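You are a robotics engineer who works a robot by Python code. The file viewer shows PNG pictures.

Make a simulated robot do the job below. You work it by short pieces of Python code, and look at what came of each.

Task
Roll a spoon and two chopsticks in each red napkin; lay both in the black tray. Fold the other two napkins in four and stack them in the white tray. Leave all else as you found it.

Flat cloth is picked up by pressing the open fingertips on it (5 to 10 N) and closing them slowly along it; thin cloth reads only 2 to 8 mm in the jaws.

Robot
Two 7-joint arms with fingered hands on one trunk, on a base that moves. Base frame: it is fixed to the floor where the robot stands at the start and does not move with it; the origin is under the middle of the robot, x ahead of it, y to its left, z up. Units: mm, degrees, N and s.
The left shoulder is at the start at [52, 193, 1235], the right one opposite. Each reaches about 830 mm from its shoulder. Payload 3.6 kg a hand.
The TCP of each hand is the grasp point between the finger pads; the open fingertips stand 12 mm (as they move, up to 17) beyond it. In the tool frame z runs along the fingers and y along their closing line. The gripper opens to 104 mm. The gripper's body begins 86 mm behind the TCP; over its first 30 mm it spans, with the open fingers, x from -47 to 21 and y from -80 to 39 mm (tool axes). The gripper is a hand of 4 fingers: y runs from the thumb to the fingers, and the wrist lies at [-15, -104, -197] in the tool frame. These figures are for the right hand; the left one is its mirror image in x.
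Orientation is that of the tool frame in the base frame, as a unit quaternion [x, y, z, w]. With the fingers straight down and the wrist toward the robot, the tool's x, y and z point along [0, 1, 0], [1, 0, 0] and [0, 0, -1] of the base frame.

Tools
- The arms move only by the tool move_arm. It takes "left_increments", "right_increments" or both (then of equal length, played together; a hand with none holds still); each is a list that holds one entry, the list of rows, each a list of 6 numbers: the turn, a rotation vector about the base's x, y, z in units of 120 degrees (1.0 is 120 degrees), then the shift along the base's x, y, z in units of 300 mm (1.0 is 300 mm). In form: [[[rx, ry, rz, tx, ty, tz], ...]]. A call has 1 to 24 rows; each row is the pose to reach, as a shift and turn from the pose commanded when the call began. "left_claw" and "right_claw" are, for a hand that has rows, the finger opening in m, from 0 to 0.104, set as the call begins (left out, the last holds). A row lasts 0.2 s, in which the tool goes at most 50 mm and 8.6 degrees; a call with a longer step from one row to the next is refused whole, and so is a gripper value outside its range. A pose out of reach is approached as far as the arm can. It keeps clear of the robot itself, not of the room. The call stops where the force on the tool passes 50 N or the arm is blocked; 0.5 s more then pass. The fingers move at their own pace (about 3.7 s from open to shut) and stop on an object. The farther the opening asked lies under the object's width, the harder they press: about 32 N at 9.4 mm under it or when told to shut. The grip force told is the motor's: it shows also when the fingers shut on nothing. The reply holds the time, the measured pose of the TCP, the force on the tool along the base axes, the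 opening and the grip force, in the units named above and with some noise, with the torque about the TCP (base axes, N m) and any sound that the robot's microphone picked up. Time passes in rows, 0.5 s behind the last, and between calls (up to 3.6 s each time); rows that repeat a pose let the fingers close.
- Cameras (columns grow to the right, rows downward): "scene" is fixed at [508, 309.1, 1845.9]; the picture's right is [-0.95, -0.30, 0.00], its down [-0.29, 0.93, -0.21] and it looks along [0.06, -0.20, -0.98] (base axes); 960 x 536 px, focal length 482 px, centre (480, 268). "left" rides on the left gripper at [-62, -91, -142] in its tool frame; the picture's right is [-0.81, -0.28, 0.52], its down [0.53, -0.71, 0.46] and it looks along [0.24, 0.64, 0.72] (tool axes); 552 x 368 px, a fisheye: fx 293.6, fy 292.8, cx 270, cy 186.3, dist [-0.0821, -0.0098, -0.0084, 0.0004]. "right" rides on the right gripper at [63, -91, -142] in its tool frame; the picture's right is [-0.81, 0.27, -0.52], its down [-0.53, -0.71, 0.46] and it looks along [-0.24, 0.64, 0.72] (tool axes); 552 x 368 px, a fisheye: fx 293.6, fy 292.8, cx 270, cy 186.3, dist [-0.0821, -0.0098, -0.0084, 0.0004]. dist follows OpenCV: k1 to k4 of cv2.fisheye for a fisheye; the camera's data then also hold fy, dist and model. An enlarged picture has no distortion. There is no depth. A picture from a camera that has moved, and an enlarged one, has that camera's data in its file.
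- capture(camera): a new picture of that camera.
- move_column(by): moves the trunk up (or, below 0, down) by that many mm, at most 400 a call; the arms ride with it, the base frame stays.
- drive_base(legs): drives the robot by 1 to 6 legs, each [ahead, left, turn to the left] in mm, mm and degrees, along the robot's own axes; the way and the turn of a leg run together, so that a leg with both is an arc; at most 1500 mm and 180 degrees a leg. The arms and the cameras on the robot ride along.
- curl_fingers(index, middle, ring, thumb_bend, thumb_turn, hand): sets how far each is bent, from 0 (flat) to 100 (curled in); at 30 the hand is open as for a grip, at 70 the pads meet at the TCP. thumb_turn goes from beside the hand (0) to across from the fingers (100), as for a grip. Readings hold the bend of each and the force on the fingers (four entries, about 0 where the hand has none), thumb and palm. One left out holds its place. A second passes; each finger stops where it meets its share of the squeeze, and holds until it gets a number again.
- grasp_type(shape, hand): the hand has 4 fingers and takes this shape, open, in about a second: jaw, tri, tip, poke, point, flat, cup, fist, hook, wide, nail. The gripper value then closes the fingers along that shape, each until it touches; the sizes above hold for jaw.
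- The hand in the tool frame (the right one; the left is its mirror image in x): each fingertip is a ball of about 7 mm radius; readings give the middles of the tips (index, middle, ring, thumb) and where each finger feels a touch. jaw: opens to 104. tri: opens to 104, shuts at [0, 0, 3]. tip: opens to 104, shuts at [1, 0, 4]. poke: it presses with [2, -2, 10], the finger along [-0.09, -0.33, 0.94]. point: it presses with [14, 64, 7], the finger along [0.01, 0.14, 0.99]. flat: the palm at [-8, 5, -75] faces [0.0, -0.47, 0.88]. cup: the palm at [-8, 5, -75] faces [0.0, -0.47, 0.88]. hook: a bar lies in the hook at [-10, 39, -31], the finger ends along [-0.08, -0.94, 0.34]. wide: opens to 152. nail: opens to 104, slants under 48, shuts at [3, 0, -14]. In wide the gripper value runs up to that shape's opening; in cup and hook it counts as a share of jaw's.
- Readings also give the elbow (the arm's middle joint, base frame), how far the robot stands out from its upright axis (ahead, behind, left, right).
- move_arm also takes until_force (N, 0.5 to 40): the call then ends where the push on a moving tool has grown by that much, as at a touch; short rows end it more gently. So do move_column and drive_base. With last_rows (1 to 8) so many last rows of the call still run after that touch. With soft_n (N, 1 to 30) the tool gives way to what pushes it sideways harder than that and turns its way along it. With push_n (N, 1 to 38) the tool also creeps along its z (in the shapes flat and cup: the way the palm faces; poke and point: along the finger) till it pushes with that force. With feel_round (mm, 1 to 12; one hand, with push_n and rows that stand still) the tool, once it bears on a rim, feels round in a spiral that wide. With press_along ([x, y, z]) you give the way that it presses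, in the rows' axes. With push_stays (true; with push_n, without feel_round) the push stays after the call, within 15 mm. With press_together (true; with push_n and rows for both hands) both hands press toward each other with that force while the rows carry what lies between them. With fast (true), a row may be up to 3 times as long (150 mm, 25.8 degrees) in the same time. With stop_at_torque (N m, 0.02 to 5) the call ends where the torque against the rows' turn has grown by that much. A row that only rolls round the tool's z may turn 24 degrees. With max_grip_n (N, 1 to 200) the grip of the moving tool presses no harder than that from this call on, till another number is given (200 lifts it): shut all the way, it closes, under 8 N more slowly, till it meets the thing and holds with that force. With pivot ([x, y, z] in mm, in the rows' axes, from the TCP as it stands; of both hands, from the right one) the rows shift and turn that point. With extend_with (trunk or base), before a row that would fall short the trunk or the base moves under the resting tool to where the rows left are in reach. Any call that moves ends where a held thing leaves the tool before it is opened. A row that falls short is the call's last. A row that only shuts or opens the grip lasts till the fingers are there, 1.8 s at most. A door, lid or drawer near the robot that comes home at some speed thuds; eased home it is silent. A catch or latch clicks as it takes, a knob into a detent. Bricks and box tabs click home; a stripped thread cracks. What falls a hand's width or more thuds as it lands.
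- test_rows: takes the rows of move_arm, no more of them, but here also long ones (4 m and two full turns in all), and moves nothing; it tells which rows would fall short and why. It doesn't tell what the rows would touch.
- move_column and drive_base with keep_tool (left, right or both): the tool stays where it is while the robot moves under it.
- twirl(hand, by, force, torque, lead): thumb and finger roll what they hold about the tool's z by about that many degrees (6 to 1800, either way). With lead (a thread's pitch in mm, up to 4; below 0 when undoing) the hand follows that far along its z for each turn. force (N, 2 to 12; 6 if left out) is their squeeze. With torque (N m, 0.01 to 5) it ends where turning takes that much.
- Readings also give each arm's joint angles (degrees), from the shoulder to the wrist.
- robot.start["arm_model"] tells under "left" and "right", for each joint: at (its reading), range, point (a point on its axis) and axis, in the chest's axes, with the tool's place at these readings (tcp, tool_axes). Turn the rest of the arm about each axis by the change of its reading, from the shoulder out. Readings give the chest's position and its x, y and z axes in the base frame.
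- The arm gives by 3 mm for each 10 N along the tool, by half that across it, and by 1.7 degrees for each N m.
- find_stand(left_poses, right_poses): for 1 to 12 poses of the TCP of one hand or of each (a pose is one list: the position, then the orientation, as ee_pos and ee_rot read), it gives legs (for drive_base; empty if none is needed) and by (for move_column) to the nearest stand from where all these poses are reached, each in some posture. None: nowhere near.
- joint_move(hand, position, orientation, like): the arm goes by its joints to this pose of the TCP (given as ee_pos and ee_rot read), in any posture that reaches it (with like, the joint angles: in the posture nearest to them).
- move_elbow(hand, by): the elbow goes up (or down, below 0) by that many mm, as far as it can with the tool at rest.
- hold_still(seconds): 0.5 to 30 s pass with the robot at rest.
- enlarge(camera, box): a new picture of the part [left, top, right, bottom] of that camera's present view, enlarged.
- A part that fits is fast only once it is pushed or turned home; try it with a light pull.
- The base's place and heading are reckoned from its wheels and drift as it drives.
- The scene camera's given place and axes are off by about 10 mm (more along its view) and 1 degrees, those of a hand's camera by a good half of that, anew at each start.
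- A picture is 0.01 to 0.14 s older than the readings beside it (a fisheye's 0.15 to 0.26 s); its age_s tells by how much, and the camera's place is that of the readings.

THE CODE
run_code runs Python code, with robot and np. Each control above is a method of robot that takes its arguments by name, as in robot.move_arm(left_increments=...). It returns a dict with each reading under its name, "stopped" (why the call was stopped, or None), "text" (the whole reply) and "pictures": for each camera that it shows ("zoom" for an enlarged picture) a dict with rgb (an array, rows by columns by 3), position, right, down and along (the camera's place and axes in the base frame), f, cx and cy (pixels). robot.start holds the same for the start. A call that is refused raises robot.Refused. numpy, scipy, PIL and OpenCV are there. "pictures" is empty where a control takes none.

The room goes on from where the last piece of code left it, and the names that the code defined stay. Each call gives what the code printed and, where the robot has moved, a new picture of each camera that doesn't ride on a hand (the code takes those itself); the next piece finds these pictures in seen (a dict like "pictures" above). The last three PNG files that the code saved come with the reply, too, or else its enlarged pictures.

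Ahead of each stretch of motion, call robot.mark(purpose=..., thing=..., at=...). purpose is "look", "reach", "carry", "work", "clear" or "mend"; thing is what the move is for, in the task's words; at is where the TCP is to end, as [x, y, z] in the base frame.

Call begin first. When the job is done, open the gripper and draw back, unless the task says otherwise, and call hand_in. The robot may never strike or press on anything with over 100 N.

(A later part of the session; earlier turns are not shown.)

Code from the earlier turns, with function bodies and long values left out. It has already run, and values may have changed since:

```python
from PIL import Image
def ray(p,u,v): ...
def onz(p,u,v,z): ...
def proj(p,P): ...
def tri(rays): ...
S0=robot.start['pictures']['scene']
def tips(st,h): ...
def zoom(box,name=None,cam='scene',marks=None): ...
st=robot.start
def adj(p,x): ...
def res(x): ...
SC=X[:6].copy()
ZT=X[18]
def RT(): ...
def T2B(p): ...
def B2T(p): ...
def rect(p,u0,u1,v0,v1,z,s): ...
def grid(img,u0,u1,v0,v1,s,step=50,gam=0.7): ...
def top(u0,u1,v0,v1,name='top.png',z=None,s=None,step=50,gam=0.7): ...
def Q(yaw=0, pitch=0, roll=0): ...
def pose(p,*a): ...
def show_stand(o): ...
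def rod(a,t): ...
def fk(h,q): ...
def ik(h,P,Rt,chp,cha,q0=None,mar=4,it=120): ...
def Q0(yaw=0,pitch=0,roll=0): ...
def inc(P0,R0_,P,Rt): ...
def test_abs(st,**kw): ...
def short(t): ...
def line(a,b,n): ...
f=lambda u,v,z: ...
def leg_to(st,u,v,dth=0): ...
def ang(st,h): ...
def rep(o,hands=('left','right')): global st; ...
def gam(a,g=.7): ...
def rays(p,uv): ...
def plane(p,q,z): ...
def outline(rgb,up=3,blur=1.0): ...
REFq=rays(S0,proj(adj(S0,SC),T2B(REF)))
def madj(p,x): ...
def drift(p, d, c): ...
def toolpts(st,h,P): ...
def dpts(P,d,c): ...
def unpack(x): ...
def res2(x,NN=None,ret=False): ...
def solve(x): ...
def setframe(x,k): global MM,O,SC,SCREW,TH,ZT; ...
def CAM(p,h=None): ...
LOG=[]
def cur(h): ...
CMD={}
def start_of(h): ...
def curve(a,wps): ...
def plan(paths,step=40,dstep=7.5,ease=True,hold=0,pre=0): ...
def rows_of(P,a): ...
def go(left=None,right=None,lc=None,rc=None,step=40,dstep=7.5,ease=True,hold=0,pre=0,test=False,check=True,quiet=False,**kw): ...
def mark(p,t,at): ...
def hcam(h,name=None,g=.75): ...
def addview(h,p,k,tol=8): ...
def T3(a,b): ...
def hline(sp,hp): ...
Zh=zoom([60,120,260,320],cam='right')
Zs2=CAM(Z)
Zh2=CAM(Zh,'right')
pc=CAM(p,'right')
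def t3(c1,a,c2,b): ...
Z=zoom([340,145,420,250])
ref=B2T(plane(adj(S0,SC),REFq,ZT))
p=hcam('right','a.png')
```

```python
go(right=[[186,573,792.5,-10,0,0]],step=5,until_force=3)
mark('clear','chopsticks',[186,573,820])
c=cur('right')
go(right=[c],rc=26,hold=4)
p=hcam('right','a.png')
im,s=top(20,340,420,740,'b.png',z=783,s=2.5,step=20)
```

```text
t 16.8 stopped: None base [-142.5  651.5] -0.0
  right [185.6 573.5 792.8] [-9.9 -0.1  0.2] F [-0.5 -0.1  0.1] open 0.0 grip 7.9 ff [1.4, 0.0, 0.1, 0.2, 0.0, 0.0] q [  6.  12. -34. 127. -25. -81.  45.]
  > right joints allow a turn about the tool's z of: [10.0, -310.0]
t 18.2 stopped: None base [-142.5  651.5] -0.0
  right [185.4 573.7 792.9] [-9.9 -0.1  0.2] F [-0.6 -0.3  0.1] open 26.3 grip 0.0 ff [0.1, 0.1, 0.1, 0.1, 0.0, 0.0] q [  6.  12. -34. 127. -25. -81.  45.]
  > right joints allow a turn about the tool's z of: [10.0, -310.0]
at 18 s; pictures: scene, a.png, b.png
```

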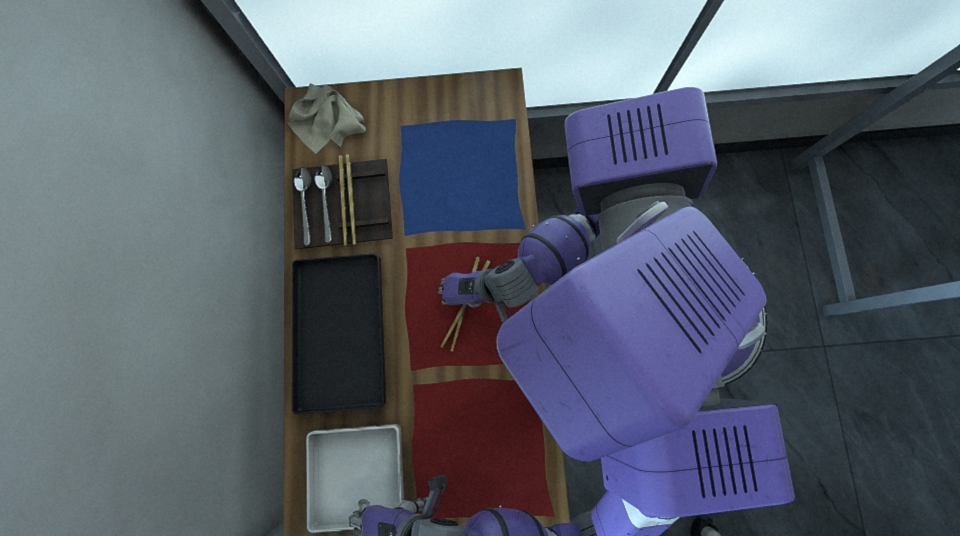

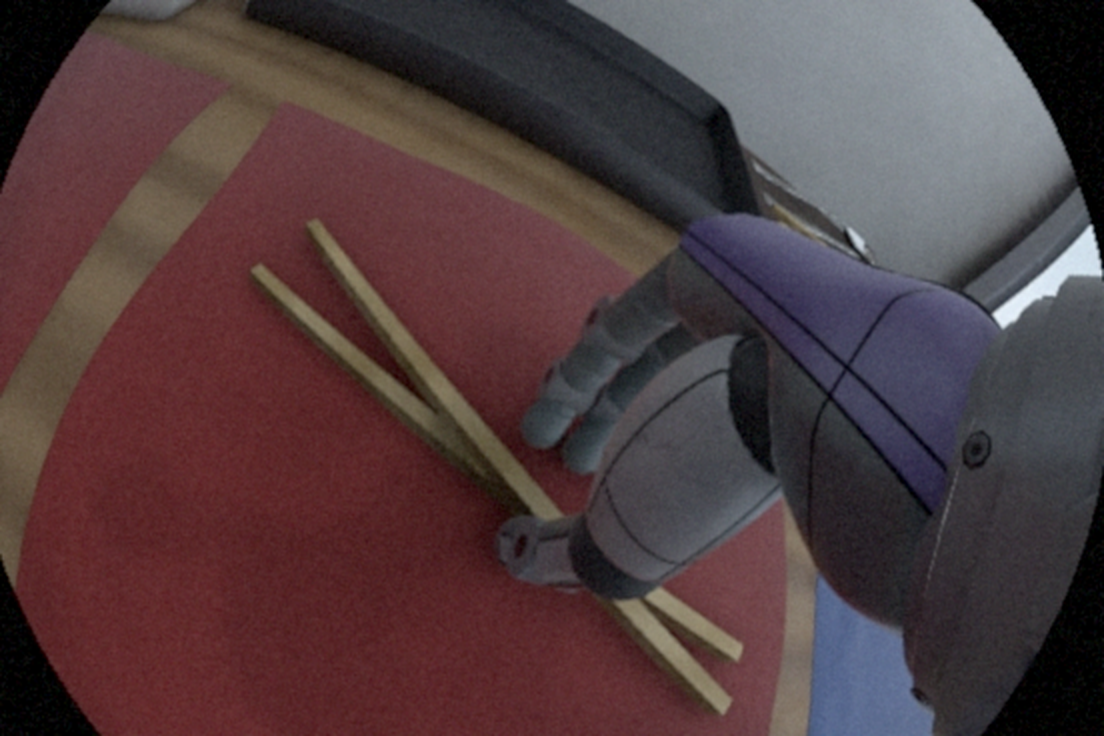

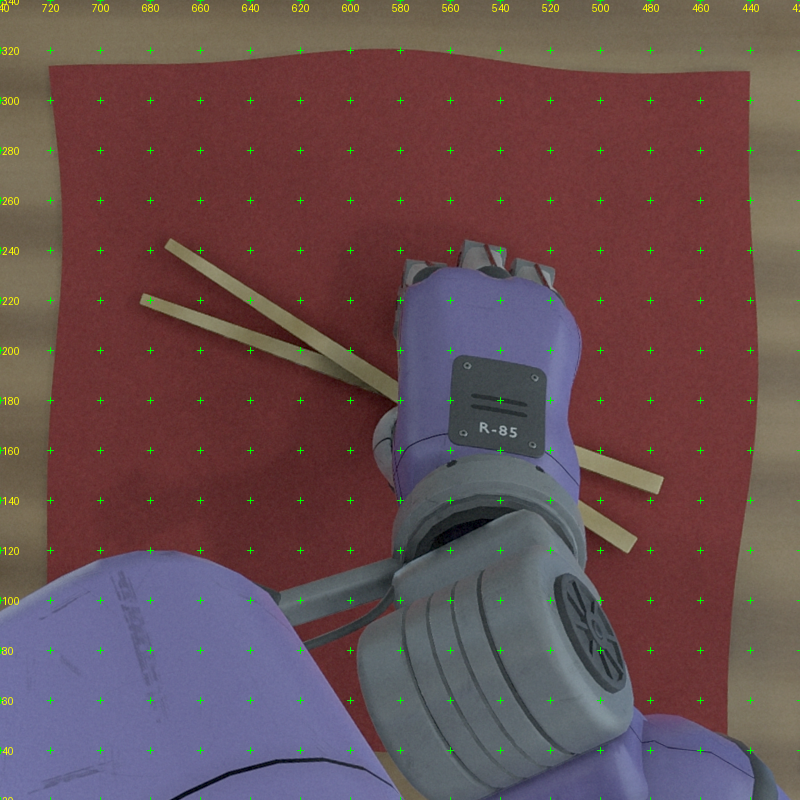

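```python
mark('mend','chopsticks',[148,500,792])
go(right=[[183,570,812,-10,0,0],[160,520,815,-8,-2,0],[148,500,800,-5,-2,0]],rc=58,step=18,hold=1)
print(st['right_fingertips'])
p=hcam('right','a.png')
im,s=top(20,340,420,740,'b.png',z=783,s=2.5,step=20)
print(B2T(tips(st,'right')))
```

```text
t 20.3 stopped: None base [-142.5  651.5] -0.0
  right [147.2 500.8 800.1] [-5.  -2.1  0.3] F [-0.5 -0.1  0.4] open 56.5 grip 0.1 ff [0.0, 0.0, 0.0, 0.0, 0.0, 0.0] q [ -6.  29. -26. 137. -17. -71.  46.]
  > right joints allow a turn about the tool's z of: [20.0, -310.0]
[[5.7, 36.0, 3.9], [-10.9, 35.9, 3.6], [-28.2, 36.2, -0.6], [-0.2, -36.2, 3.3]]
[[183.6 503.4 797.5]
 [182.1 486.8 797.8]
 [180.8 469.6 801.9]
 [111.2 503.7 795.5]]
at 20 s; pictures: scene, a.png, b.png
```

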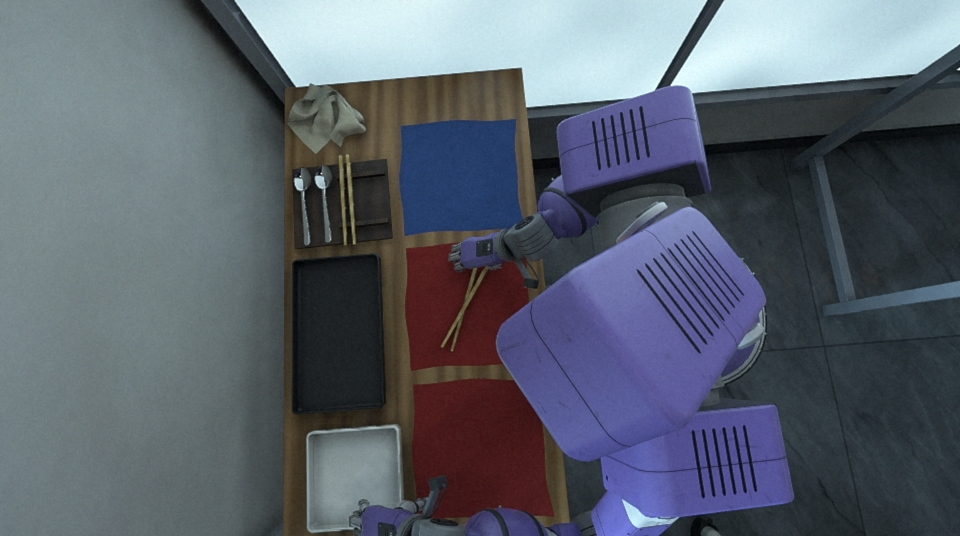

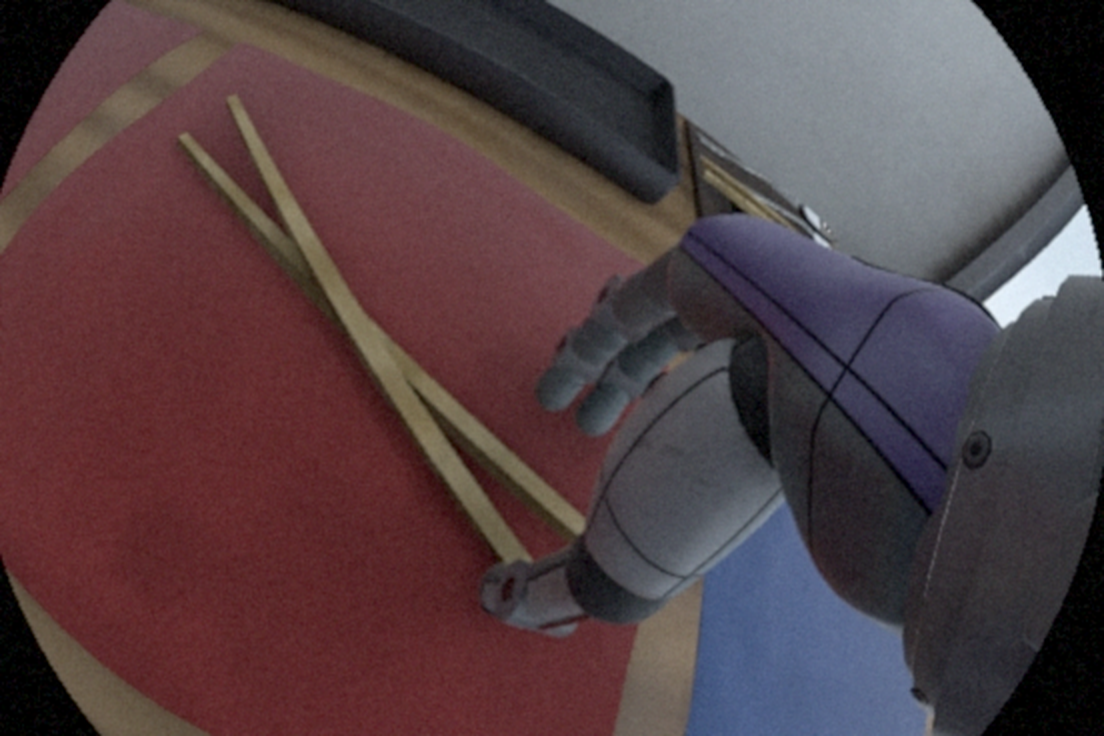

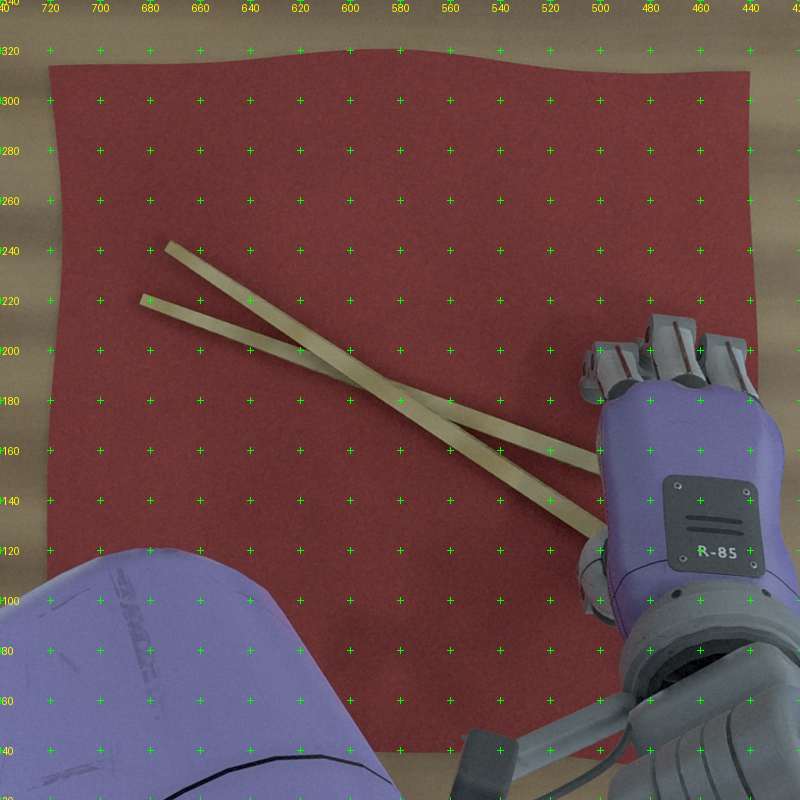

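```python
c=cur('right')
P=np.array([[c[0],c[1],z,-5,-2,0] for z in (796,793,791,789.5,788,786.5,785)])
a=start_of('right');rows=rows_of(P,a);rows[0].append(list(np.array(rows[0][-1])))
o=robot.move_arm(right_increments=[rows[0][:-1]],until_force=1.5);CMD.clear();rep(o,['right']);print(B2T(tips(st,'right')),st.get('right_touch'))
```

```text
t 21.7 stopped: stopped in row 4 (right hand): the force on the tool changed by as much as was asked; the commanded pose now lies on the row's line, as far along as the tool got base [-142.5  651.5] -0.0
  right [146.9 502.1 793.2] [-5.  -2.1  0.4] F [-0.2 -0.2  0.4] open 56.9 grip 0.1 ff [0.0, 0.1, 0.1, 0.1, 0.1, 0.1] q [ -6.  28. -26. 136. -17. -69.  46.]
  > right joints allow a turn about the tool's z of: [20.0, -310.0]
  > stopped in row 4 (right hand): the force on the tool changed by as much as was asked; the commanded pose now lies on the row's line, as far along as the tool got
[[183.4 504.7 790.7]
 [181.8 488.1 790.8]
 [180.5 470.8 794.9]
 [111.  505.  788.6]] None
at 22 s; pictures: scene
```

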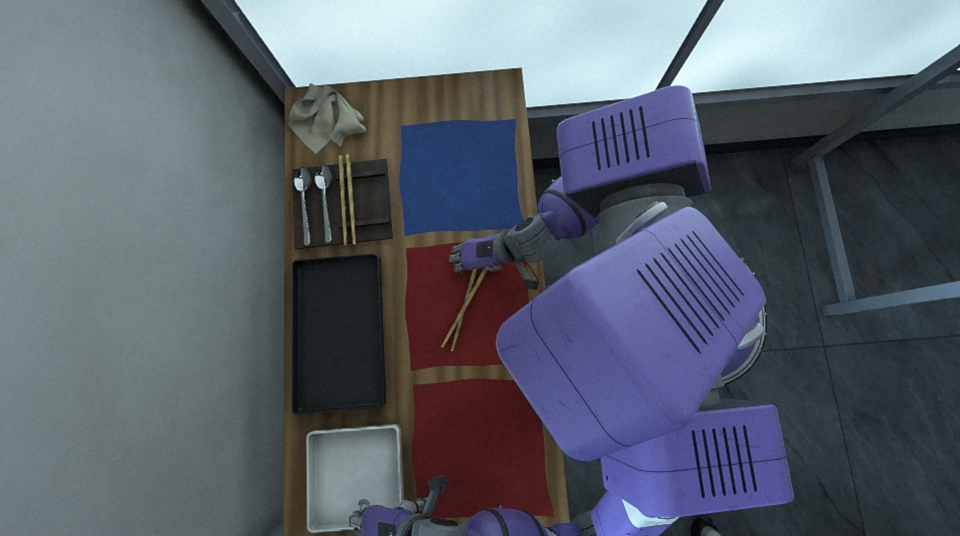

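```python
def rel(left=None,right=None,n=1,hold=0,lc=None,rc=None,**kw):
    a={}
    for h,d in (('left',left),('right',right)):
        if d is not None:
            b=RT().apply(np.array(d,float))/300
            a[h+'_increments']=[[[0,0,0,*(b*min(1,(i+1)/n))] for i in range(n+hold)]];CMD.pop(h,None)
    if lc is not None:a['left_claw']=lc/1000
    if rc is not None:a['right_claw']=rc/1000
    o=robot.move_arm(**a,**kw);LOG.append(o);rep(o,[h for h in('left','right') if h+'_increments' in a]);return o
rel(right=[0,0,-1.5],hold=2);print(B2T(tips(st,'right')),st.get('right_touch'),st.get('right_mean force'))
```

```text
t 22.4 stopped: None base [-142.5  651.5] -0.0
  right [146.9 501.4 793.6] [-5.1 -2.   0.4] F [ 0.4 -0.3  4.2] open 59.4 grip 0.0 ff [0.1, 0.1, 0.1, 0.0, 0.0, 0.0] q [ -6.  28. -26. 136. -17. -70.  46.]
  > right joints allow a turn about the tool's z of: [20.0, -310.0]
[[183.4 503.9 791. ]
 [181.8 487.4 791.2]
 [180.4 470.1 795.3]
 [109.8 504.8 788.8]] None [0.3, 0.13, 3.4]
at 22 s; pictures: scene
```

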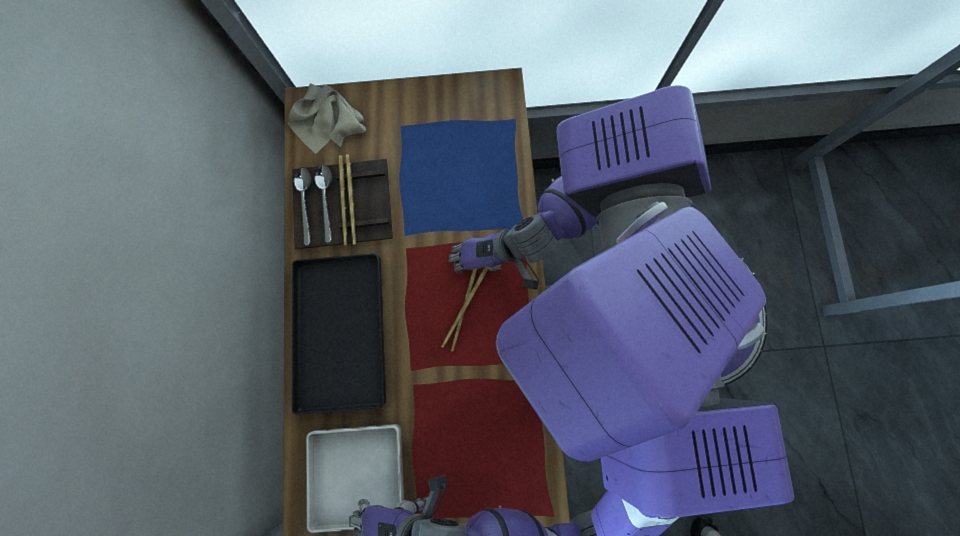

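```python
ZTIP=788.7
CMD['right']=np.r_[146.9,501.6,792,-5,-2,0.2]
CMD['right'][2]=792
a=CMD['right'].copy()
P=np.array([[147,501.6,794.8,-5,-2,0]]+[[147+(204-147)*t,501.6-13*np.sin(t*np.pi/2),794.8-.6*t,-5+5*t,-2,0] for t in np.linspace(0,1,13)[1:]])
o=robot.move_arm(right_increments=rows_of(P,a),right_claw=0.020);CMD['right']=P[-1];rep(o,['right'])
p=hcam('right','a.png')
im,s=top(20,340,420,740,'b.png',z=783,s=2.5,step=20)
```

```text
t 25.3 stopped: None base [-142.5  651.5] -0.0
  right [203.  488.1 793.8] [-0.2 -2.  -0.1] F [-0.3 -0.2 -0.3] open 19.8 grip 0.0 ff [0.0, 0.0, 0.0, 0.0, 0.1, 0.0] q [  4.  31. -24. 130.  -5. -69.  40.]
  > right joints allow a turn about the tool's z of: [50.0, -290.0]
at 25 s; pictures: scene, a.png, b.png
```

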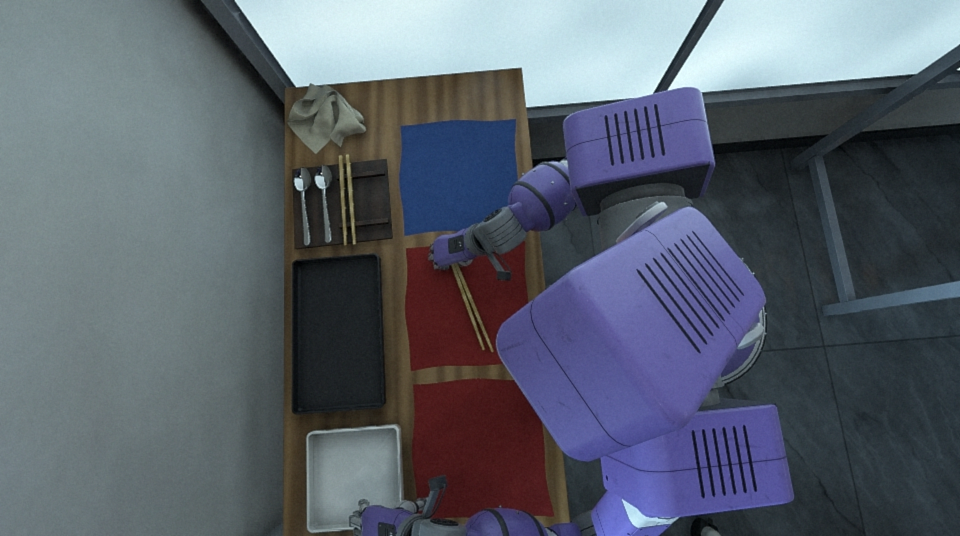

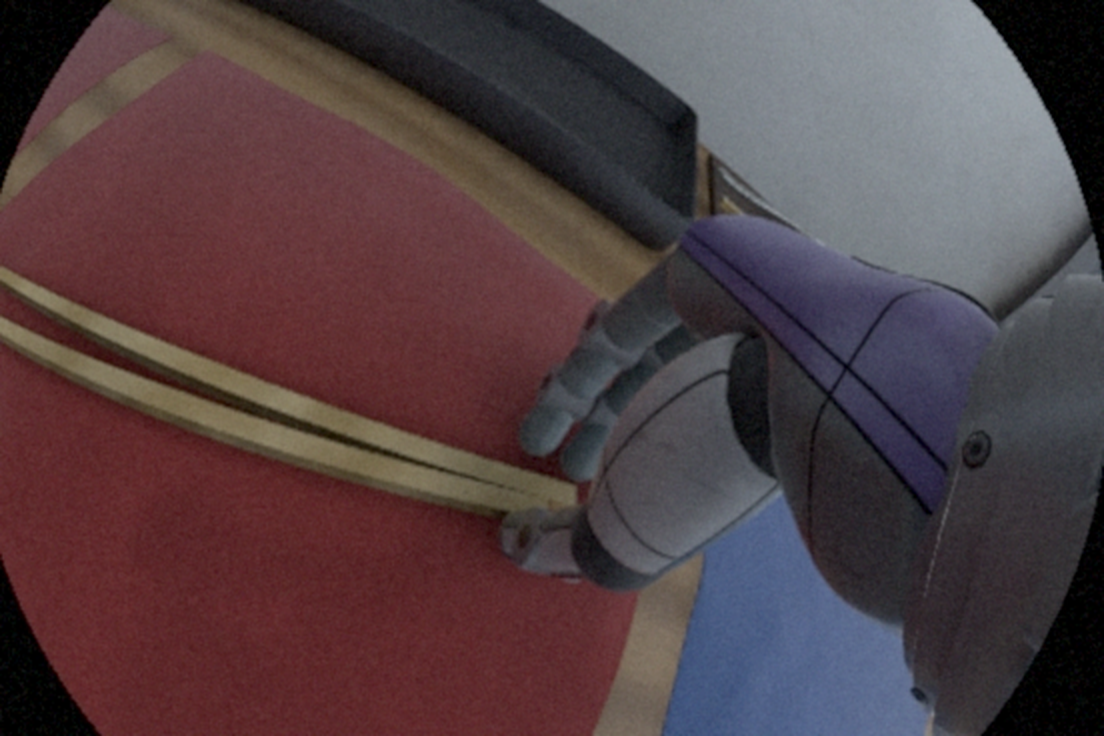

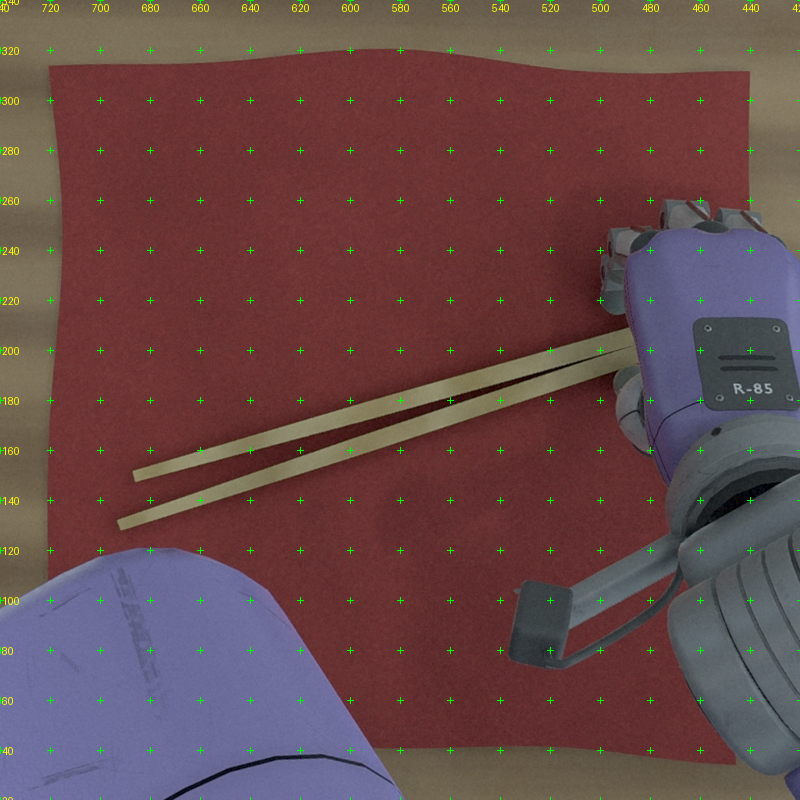

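```python
mark('mend','chopsticks',[202,676,794])
go(left=[[200,740,860,0,-1,0],[148,673,815,0,-2,0],[146,672,795.5,0,-2,0]],lc=44,step=35)
print(B2T(tips(st,'left')))
p=hcam('left','a.png')
```

```text
t 28.1 stopped: None base [-142.5  651.5] -0.0
  left [145.6 672.2 794.6] [ 0.1 -2.1  0.2] F [-0.1  0.   0.2] open 43.9 grip 0.1 ff [0.1, 0.0, 0.0, 0.1, 0.0, 0.0] q [  5.  13. -47. 128. -32. -79.  45.]
  > left joints allow a turn about the tool's z of: [260.0, 0.0]
[[175.3 665.6 791.9]
 [174.9 683.6 791.2]
 [176.1 698.3 796. ]
 [115.4 672.3 790.1]]
at 28 s; pictures: scene, a.png
```

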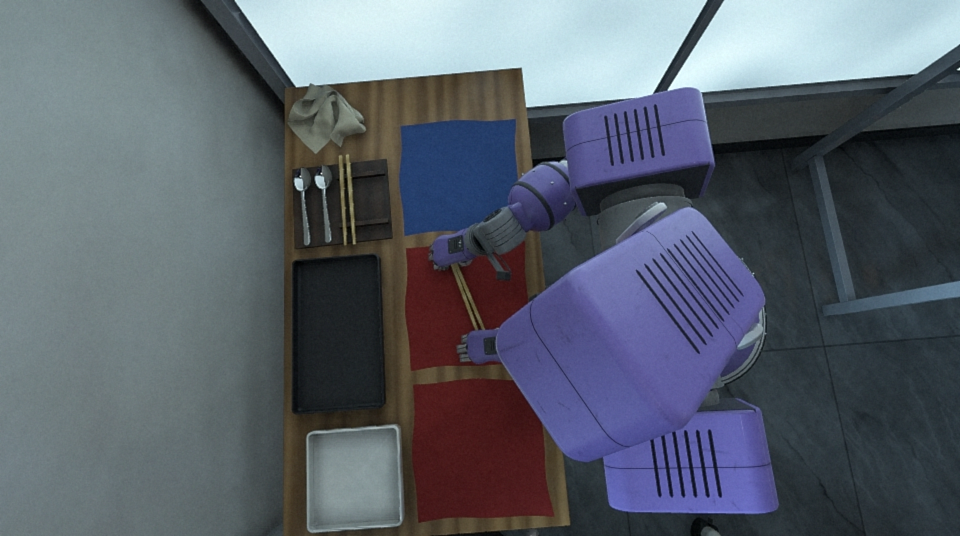

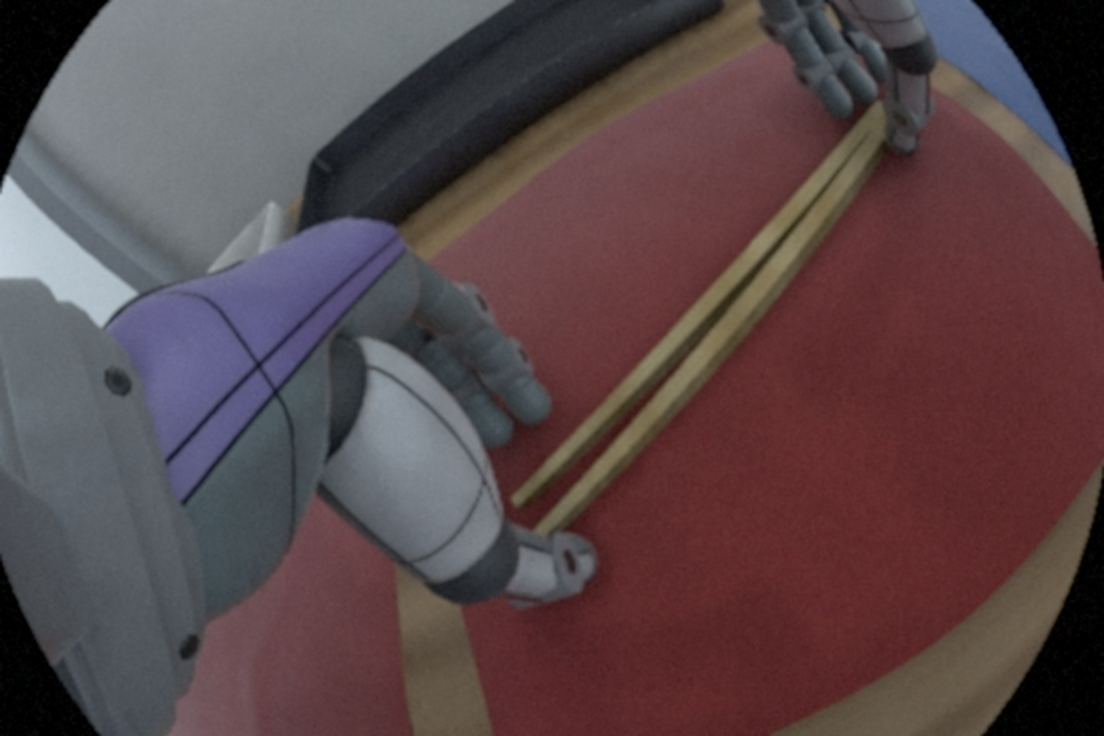

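```python
go(left=[[175,677,794.8,0,-2,0],[203,679,794.3,0,-2,0]],lc=14,step=6)
p=hcam('left','a.png')
im,s=top(20,340,420,740,'b.png',z=785,s=2.5,step=20)
```

```text
t 30.9 stopped: None base [-142.5  651.5] -0.0
  left [202.7 678.9 794.8] [-0.  -2.1  0.2] F [-1.1  0.1  2.7] open 15.5 grip 0.1 ff [0.0, 0.0, 0.0, 0.0, 2.7, 0.0] q [ 13.  11. -41. 122. -24. -79.  41.]
  > left joints allow a turn about the tool's z of: [290.0, -10.0]
at 31 s; pictures: scene, a.png, b.png
```

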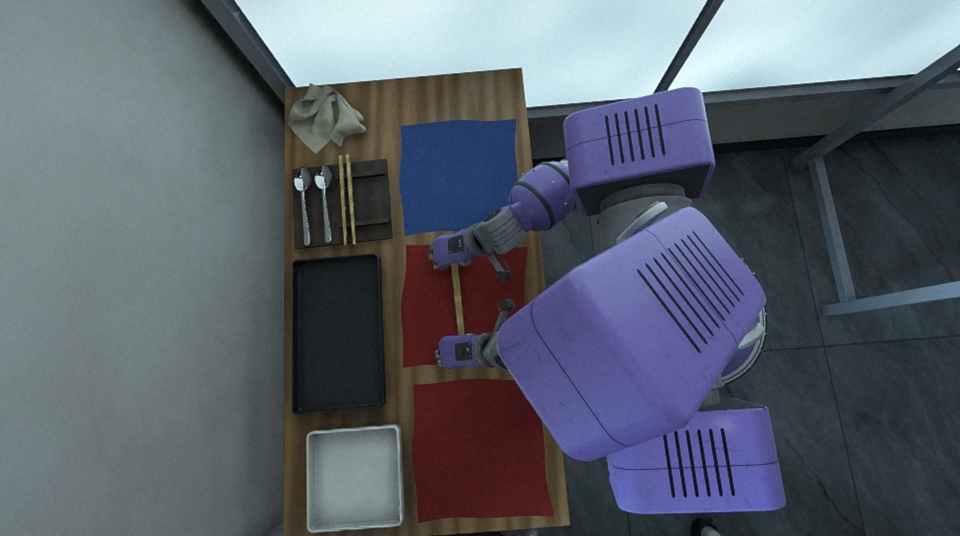

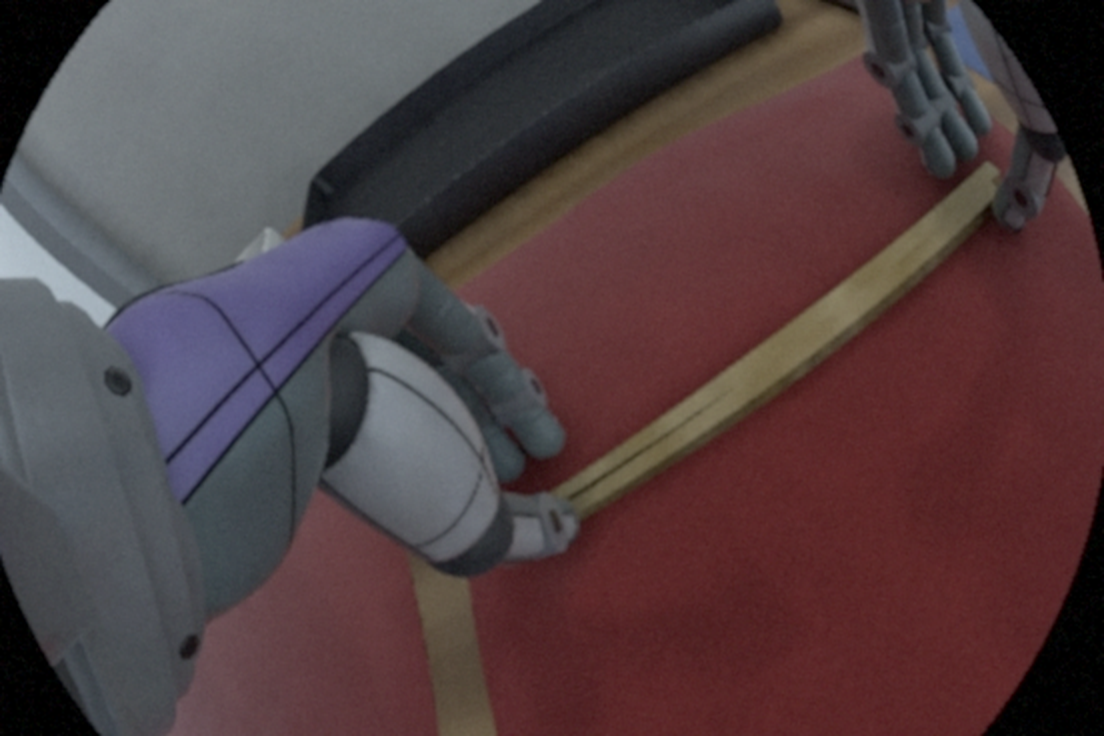

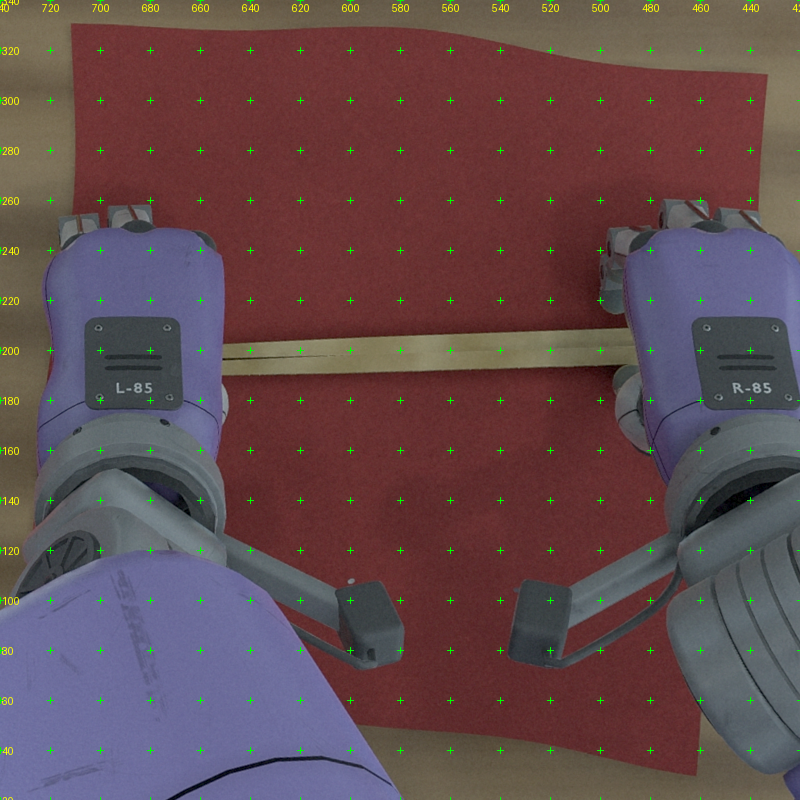

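```python
mark('clear','chopsticks',[300,950,900])
CMD['left']=np.r_[203,679,794.3,0,-2,0]
go(left=[[200,681,815,0,-2,0],[230,780,865,0,0,0],[300,1000,890,0,0,0]],lc=36,step=40)
mark('mend','chopsticks',[190,489,794])
go(right=[[190.5,489,794.2,0,0,0]],step=3)
im,s=top(20,340,420,740,'b.png',z=785,s=2.5,step=20)
```

```text
t 33.6 stopped: None base [-142.5  651.5] -0.0
  left [ 299.9 1000.3  890.3] [-0.   0.  -0.2] F [ 0.1 -0.3 -0.1] open 34.9 grip 0.1 ff [0.0, 0.0, 0.0, 0.0, 0.1, 0.0] q [ 16.  45.   7. 117.  39. -72.  15.]
  > left joints allow a turn about the tool's z of: [200.0, -230.0]
t 35.2 stopped: None base [-142.5  651.5] -0.0
  right [190.1 488.5 793.5] [-0.2 -0.3  0.1] F [-0.4 -0.4 -0.1] open 19.8 grip 0.1 ff [0.0, 0.1, 0.1, 0.0, 0.0, 0.0] q [  3.  32. -24. 131.  -4. -70.  40.]
  > right joints allow a turn about the tool's z of: [50.0, -290.0]
at 35 s; pictures: scene, b.png
```

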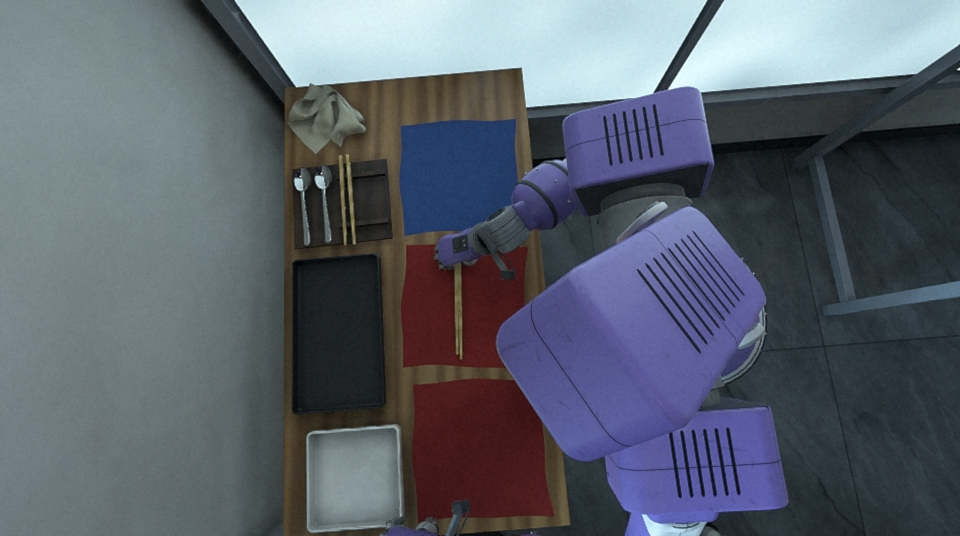

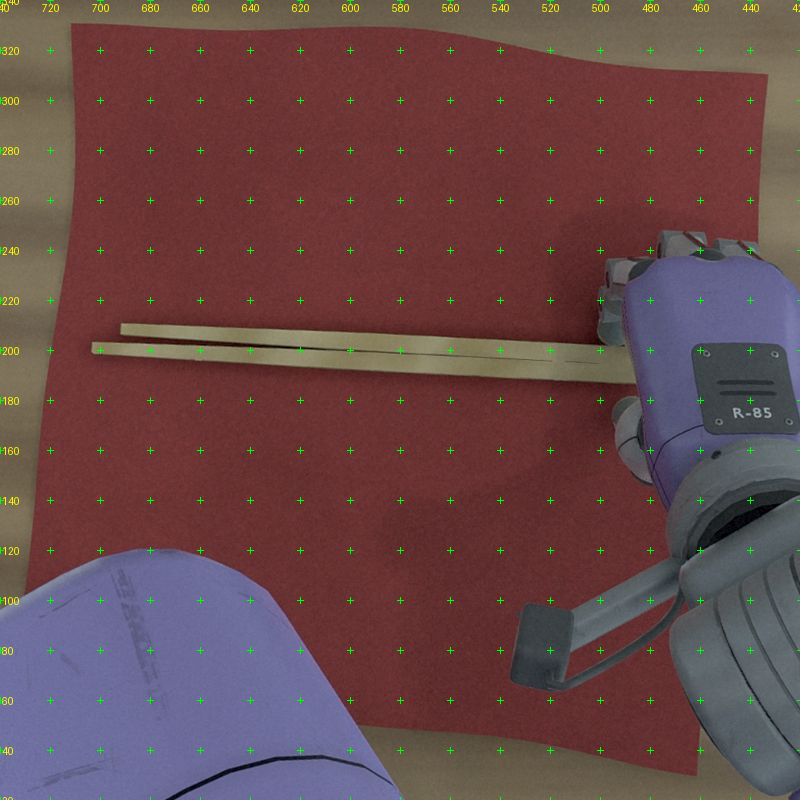

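```python
im,s=top(380,580,180,440,'a.png',z=804,s=4,step=10)
ZC2=zoom([280,140,440,255]);Zs=CAM(ZC2)
for a,b in (((422,70),(453,486)),((389,73),(412,490))):
    A=B2T(onz(Zs,*a,805));B=B2T(onz(Zs,*b,802.5));print(A,B,np.degrees(np.arctan2(A[0]-B[0],B[1]-A[1])),np.interp(305,[A[1],B[1]],[A[0],B[0]]))
```

```text
[435.5 207.2 805. ] [426.1 426.5 802.5] 2.4544849102332105 431.3110618248674
[452.4 207.3 805. ] [446.4 426.8 802.5] 1.5787259083647325 449.73616948956925
at 35 s; pictures: a.png
```

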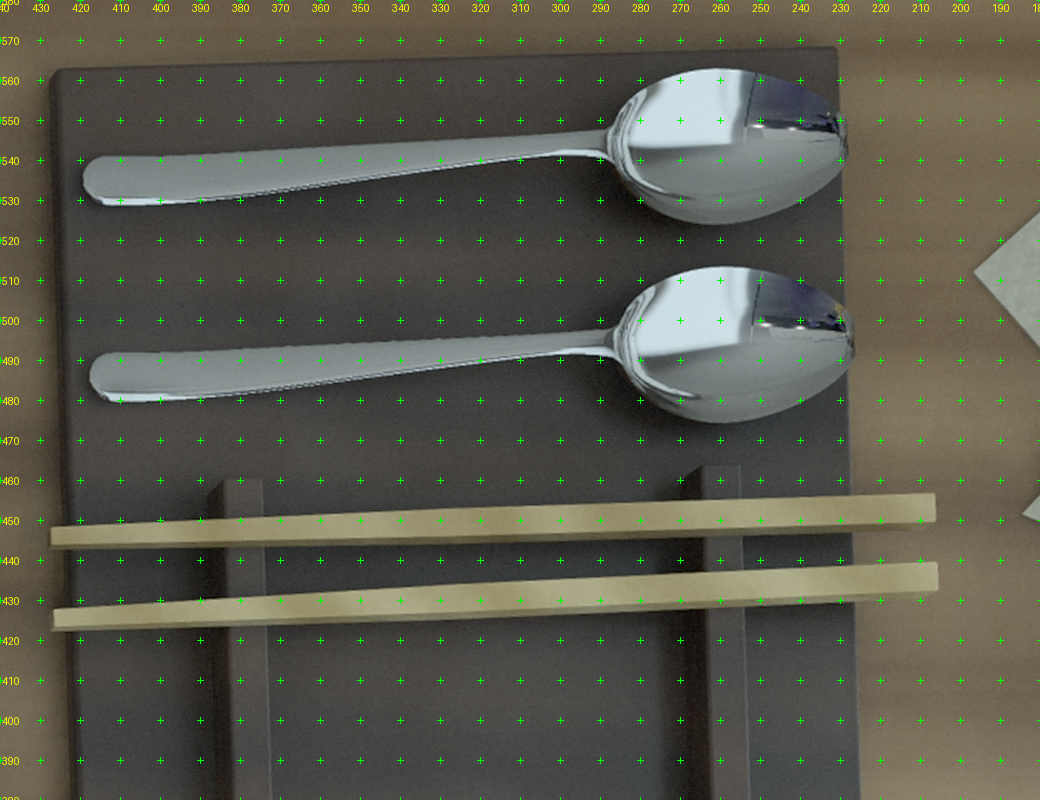

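```python
mark('reach','chopsticks',[440.5,309,807.3])
go(right=[[188,488,815,0,0,0],[300,400,860,1,0,0],[430,315,845,2,0,0],[440.5,309,820,2,0,0],[440.5,309,807.3,2,0,0]],rc=34,step=32,hold=1)
print(B2T(tips(st,'right')))
p=hcam('right','a.png')
Z=zoom([280,140,440,255]);Image.fromarray(gam(Z['rgb'])).save('c.png')
```

```text
t 38.2 stopped: None base [-142.5  651.5] -0.0
  right [439.9 308.8 806.8] [1.9 0.  0. ] F [-0.7  0.4  0.1] open 33.1 grip 0.0 ff [0.0, 0.1, 0.0, 0.0, 0.0, 0.0] q [ 47.  36. -18.  75.  37. -56.   4.]
  > right joints allow a turn about the tool's z of: [110.0, -60.0]
[[463.5 315.3 803. ]
 [465.3 299.  802.8]
 [465.8 281.  805.9]
 [414.8 307.3 803.3]]
at 38 s; pictures: scene, a.png, c.png
```

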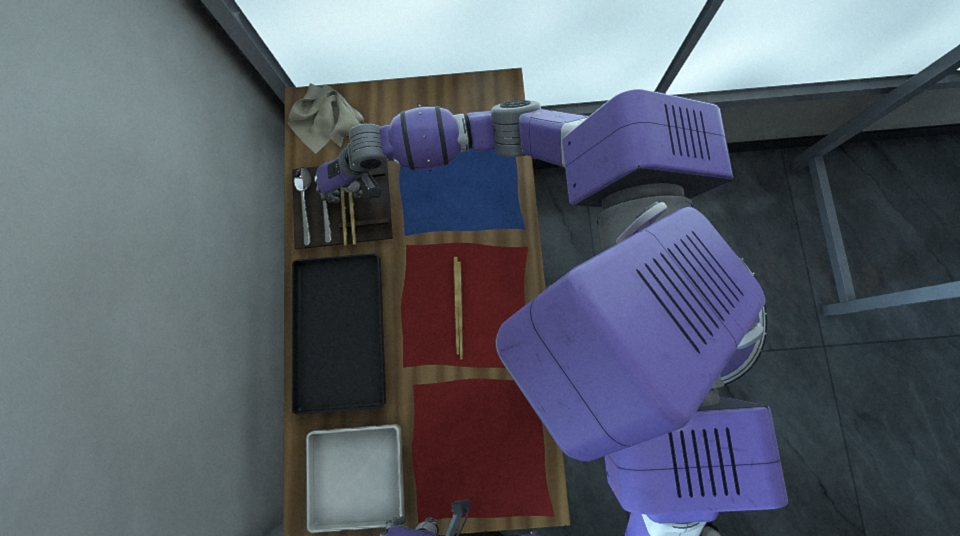

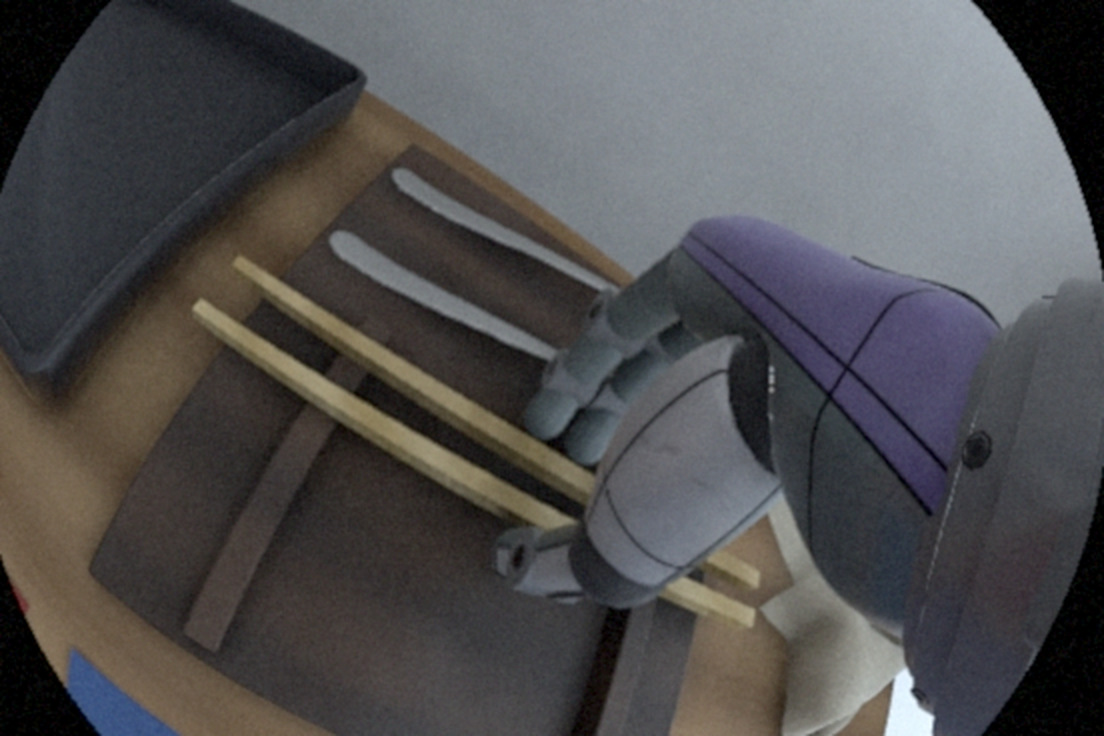

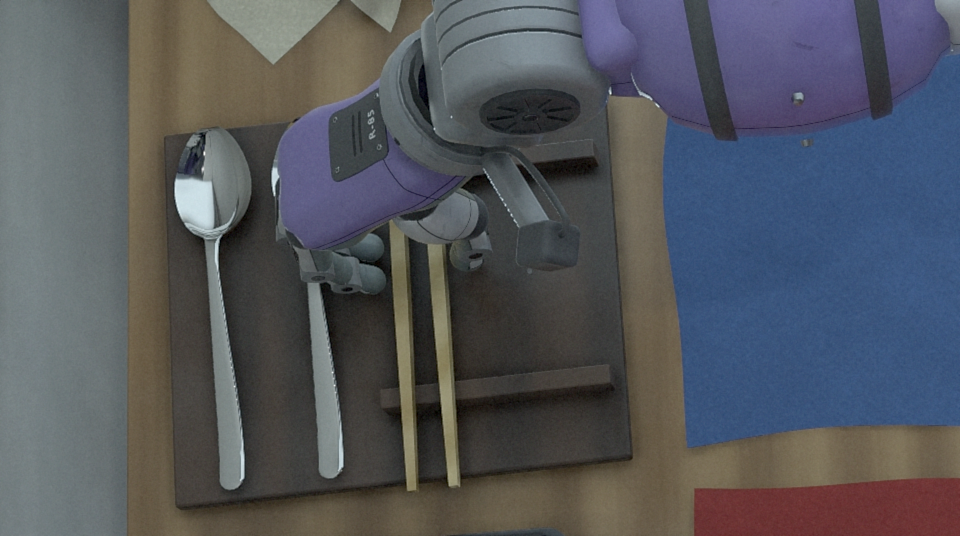

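```python
Zs=CAM(Z);Zh=CAM(p,'right');k=.5
print('index',t3(Zs,(372,279),Zh,(543/2-.25,418/2-.25)),'middle',t3(Zs,(369,248),Zh,(584/2-.25,443/2-.25)))
print(hline([(399,230),(405,350),(412,490)],[(300,302),(400,369),(480,422),(540,461),(580,487)]))
print(hline([(437,250),(444,350),(453,486)],[(260,351),(400,445),(480,493),(540,520)]))
print(t3(Zs,(412,490),Zh,(238/2-.25,262/2-.25)),t3(Zs,(453,486),Zh,(198/2-.25,305/2-.25)))
```

```text
index (array([464.8, 315.2, 799.9]), [0.2, 0.2]) middle (array([466.4, 297.9, 798.9]), [0.2, 0.2])
[[447.2 401.7 801.7]
 [448.5 364.1 801. ]
 [449.6 334.1 799.7]
 [450.7 310.1 797.9]
 [451.7 292.6 796.1]]
[[429.1 403.2 794.6]
 [432.  351.5 790.9]
 [433.7 321.7 789.2]
 [432.8 302.1 795.9]]
(array([446.3, 426.8, 801.3]), [0.5, 0.5]) (array([425.7, 426.5, 801.4]), [0.7, 0.7])
at 38 s; pictures: none, as the robot has not moved
```

```python
go(right=[[440.5,309,809,2,0,0]],rc=10,hold=4,max_grip_n=6)
print(B2T(tips(st,'right')),st.get('right_touch'))
p=hcam('right','a.png')
Z=zoom([280,140,440,255]);Image.fromarray(gam(Z['rgb'])).save('c.png')
```

```text
t 39.7 stopped: None base [-142.5  651.5] -0.0
  right [439.9 309.  808.9] [1.9 0.  0. ] F [-0.2 -0.3 -0.2] open 12.2 grip 5.8 ff [2.6, 1.0, 0.8, 0.0, 4.4, 0.1] q [ 47.  36. -18.  75.  37. -56.   4.]
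  > right joints allow a turn about the tool's z of: [110.0, -60.0]
[[453.6 315.7 804.6]
 [452.1 298.5 804.4]
 [450.5 281.6 808.1]
 [428.4 309.9 806. ]] [[6.3, 8.5, 4.7], [-11.5, 6.9, 4.0], [-26.1, 4.1, 0.6], [0.0, -5.5, 2.0]]
at 40 s; pictures: scene, a.png, c.png
```

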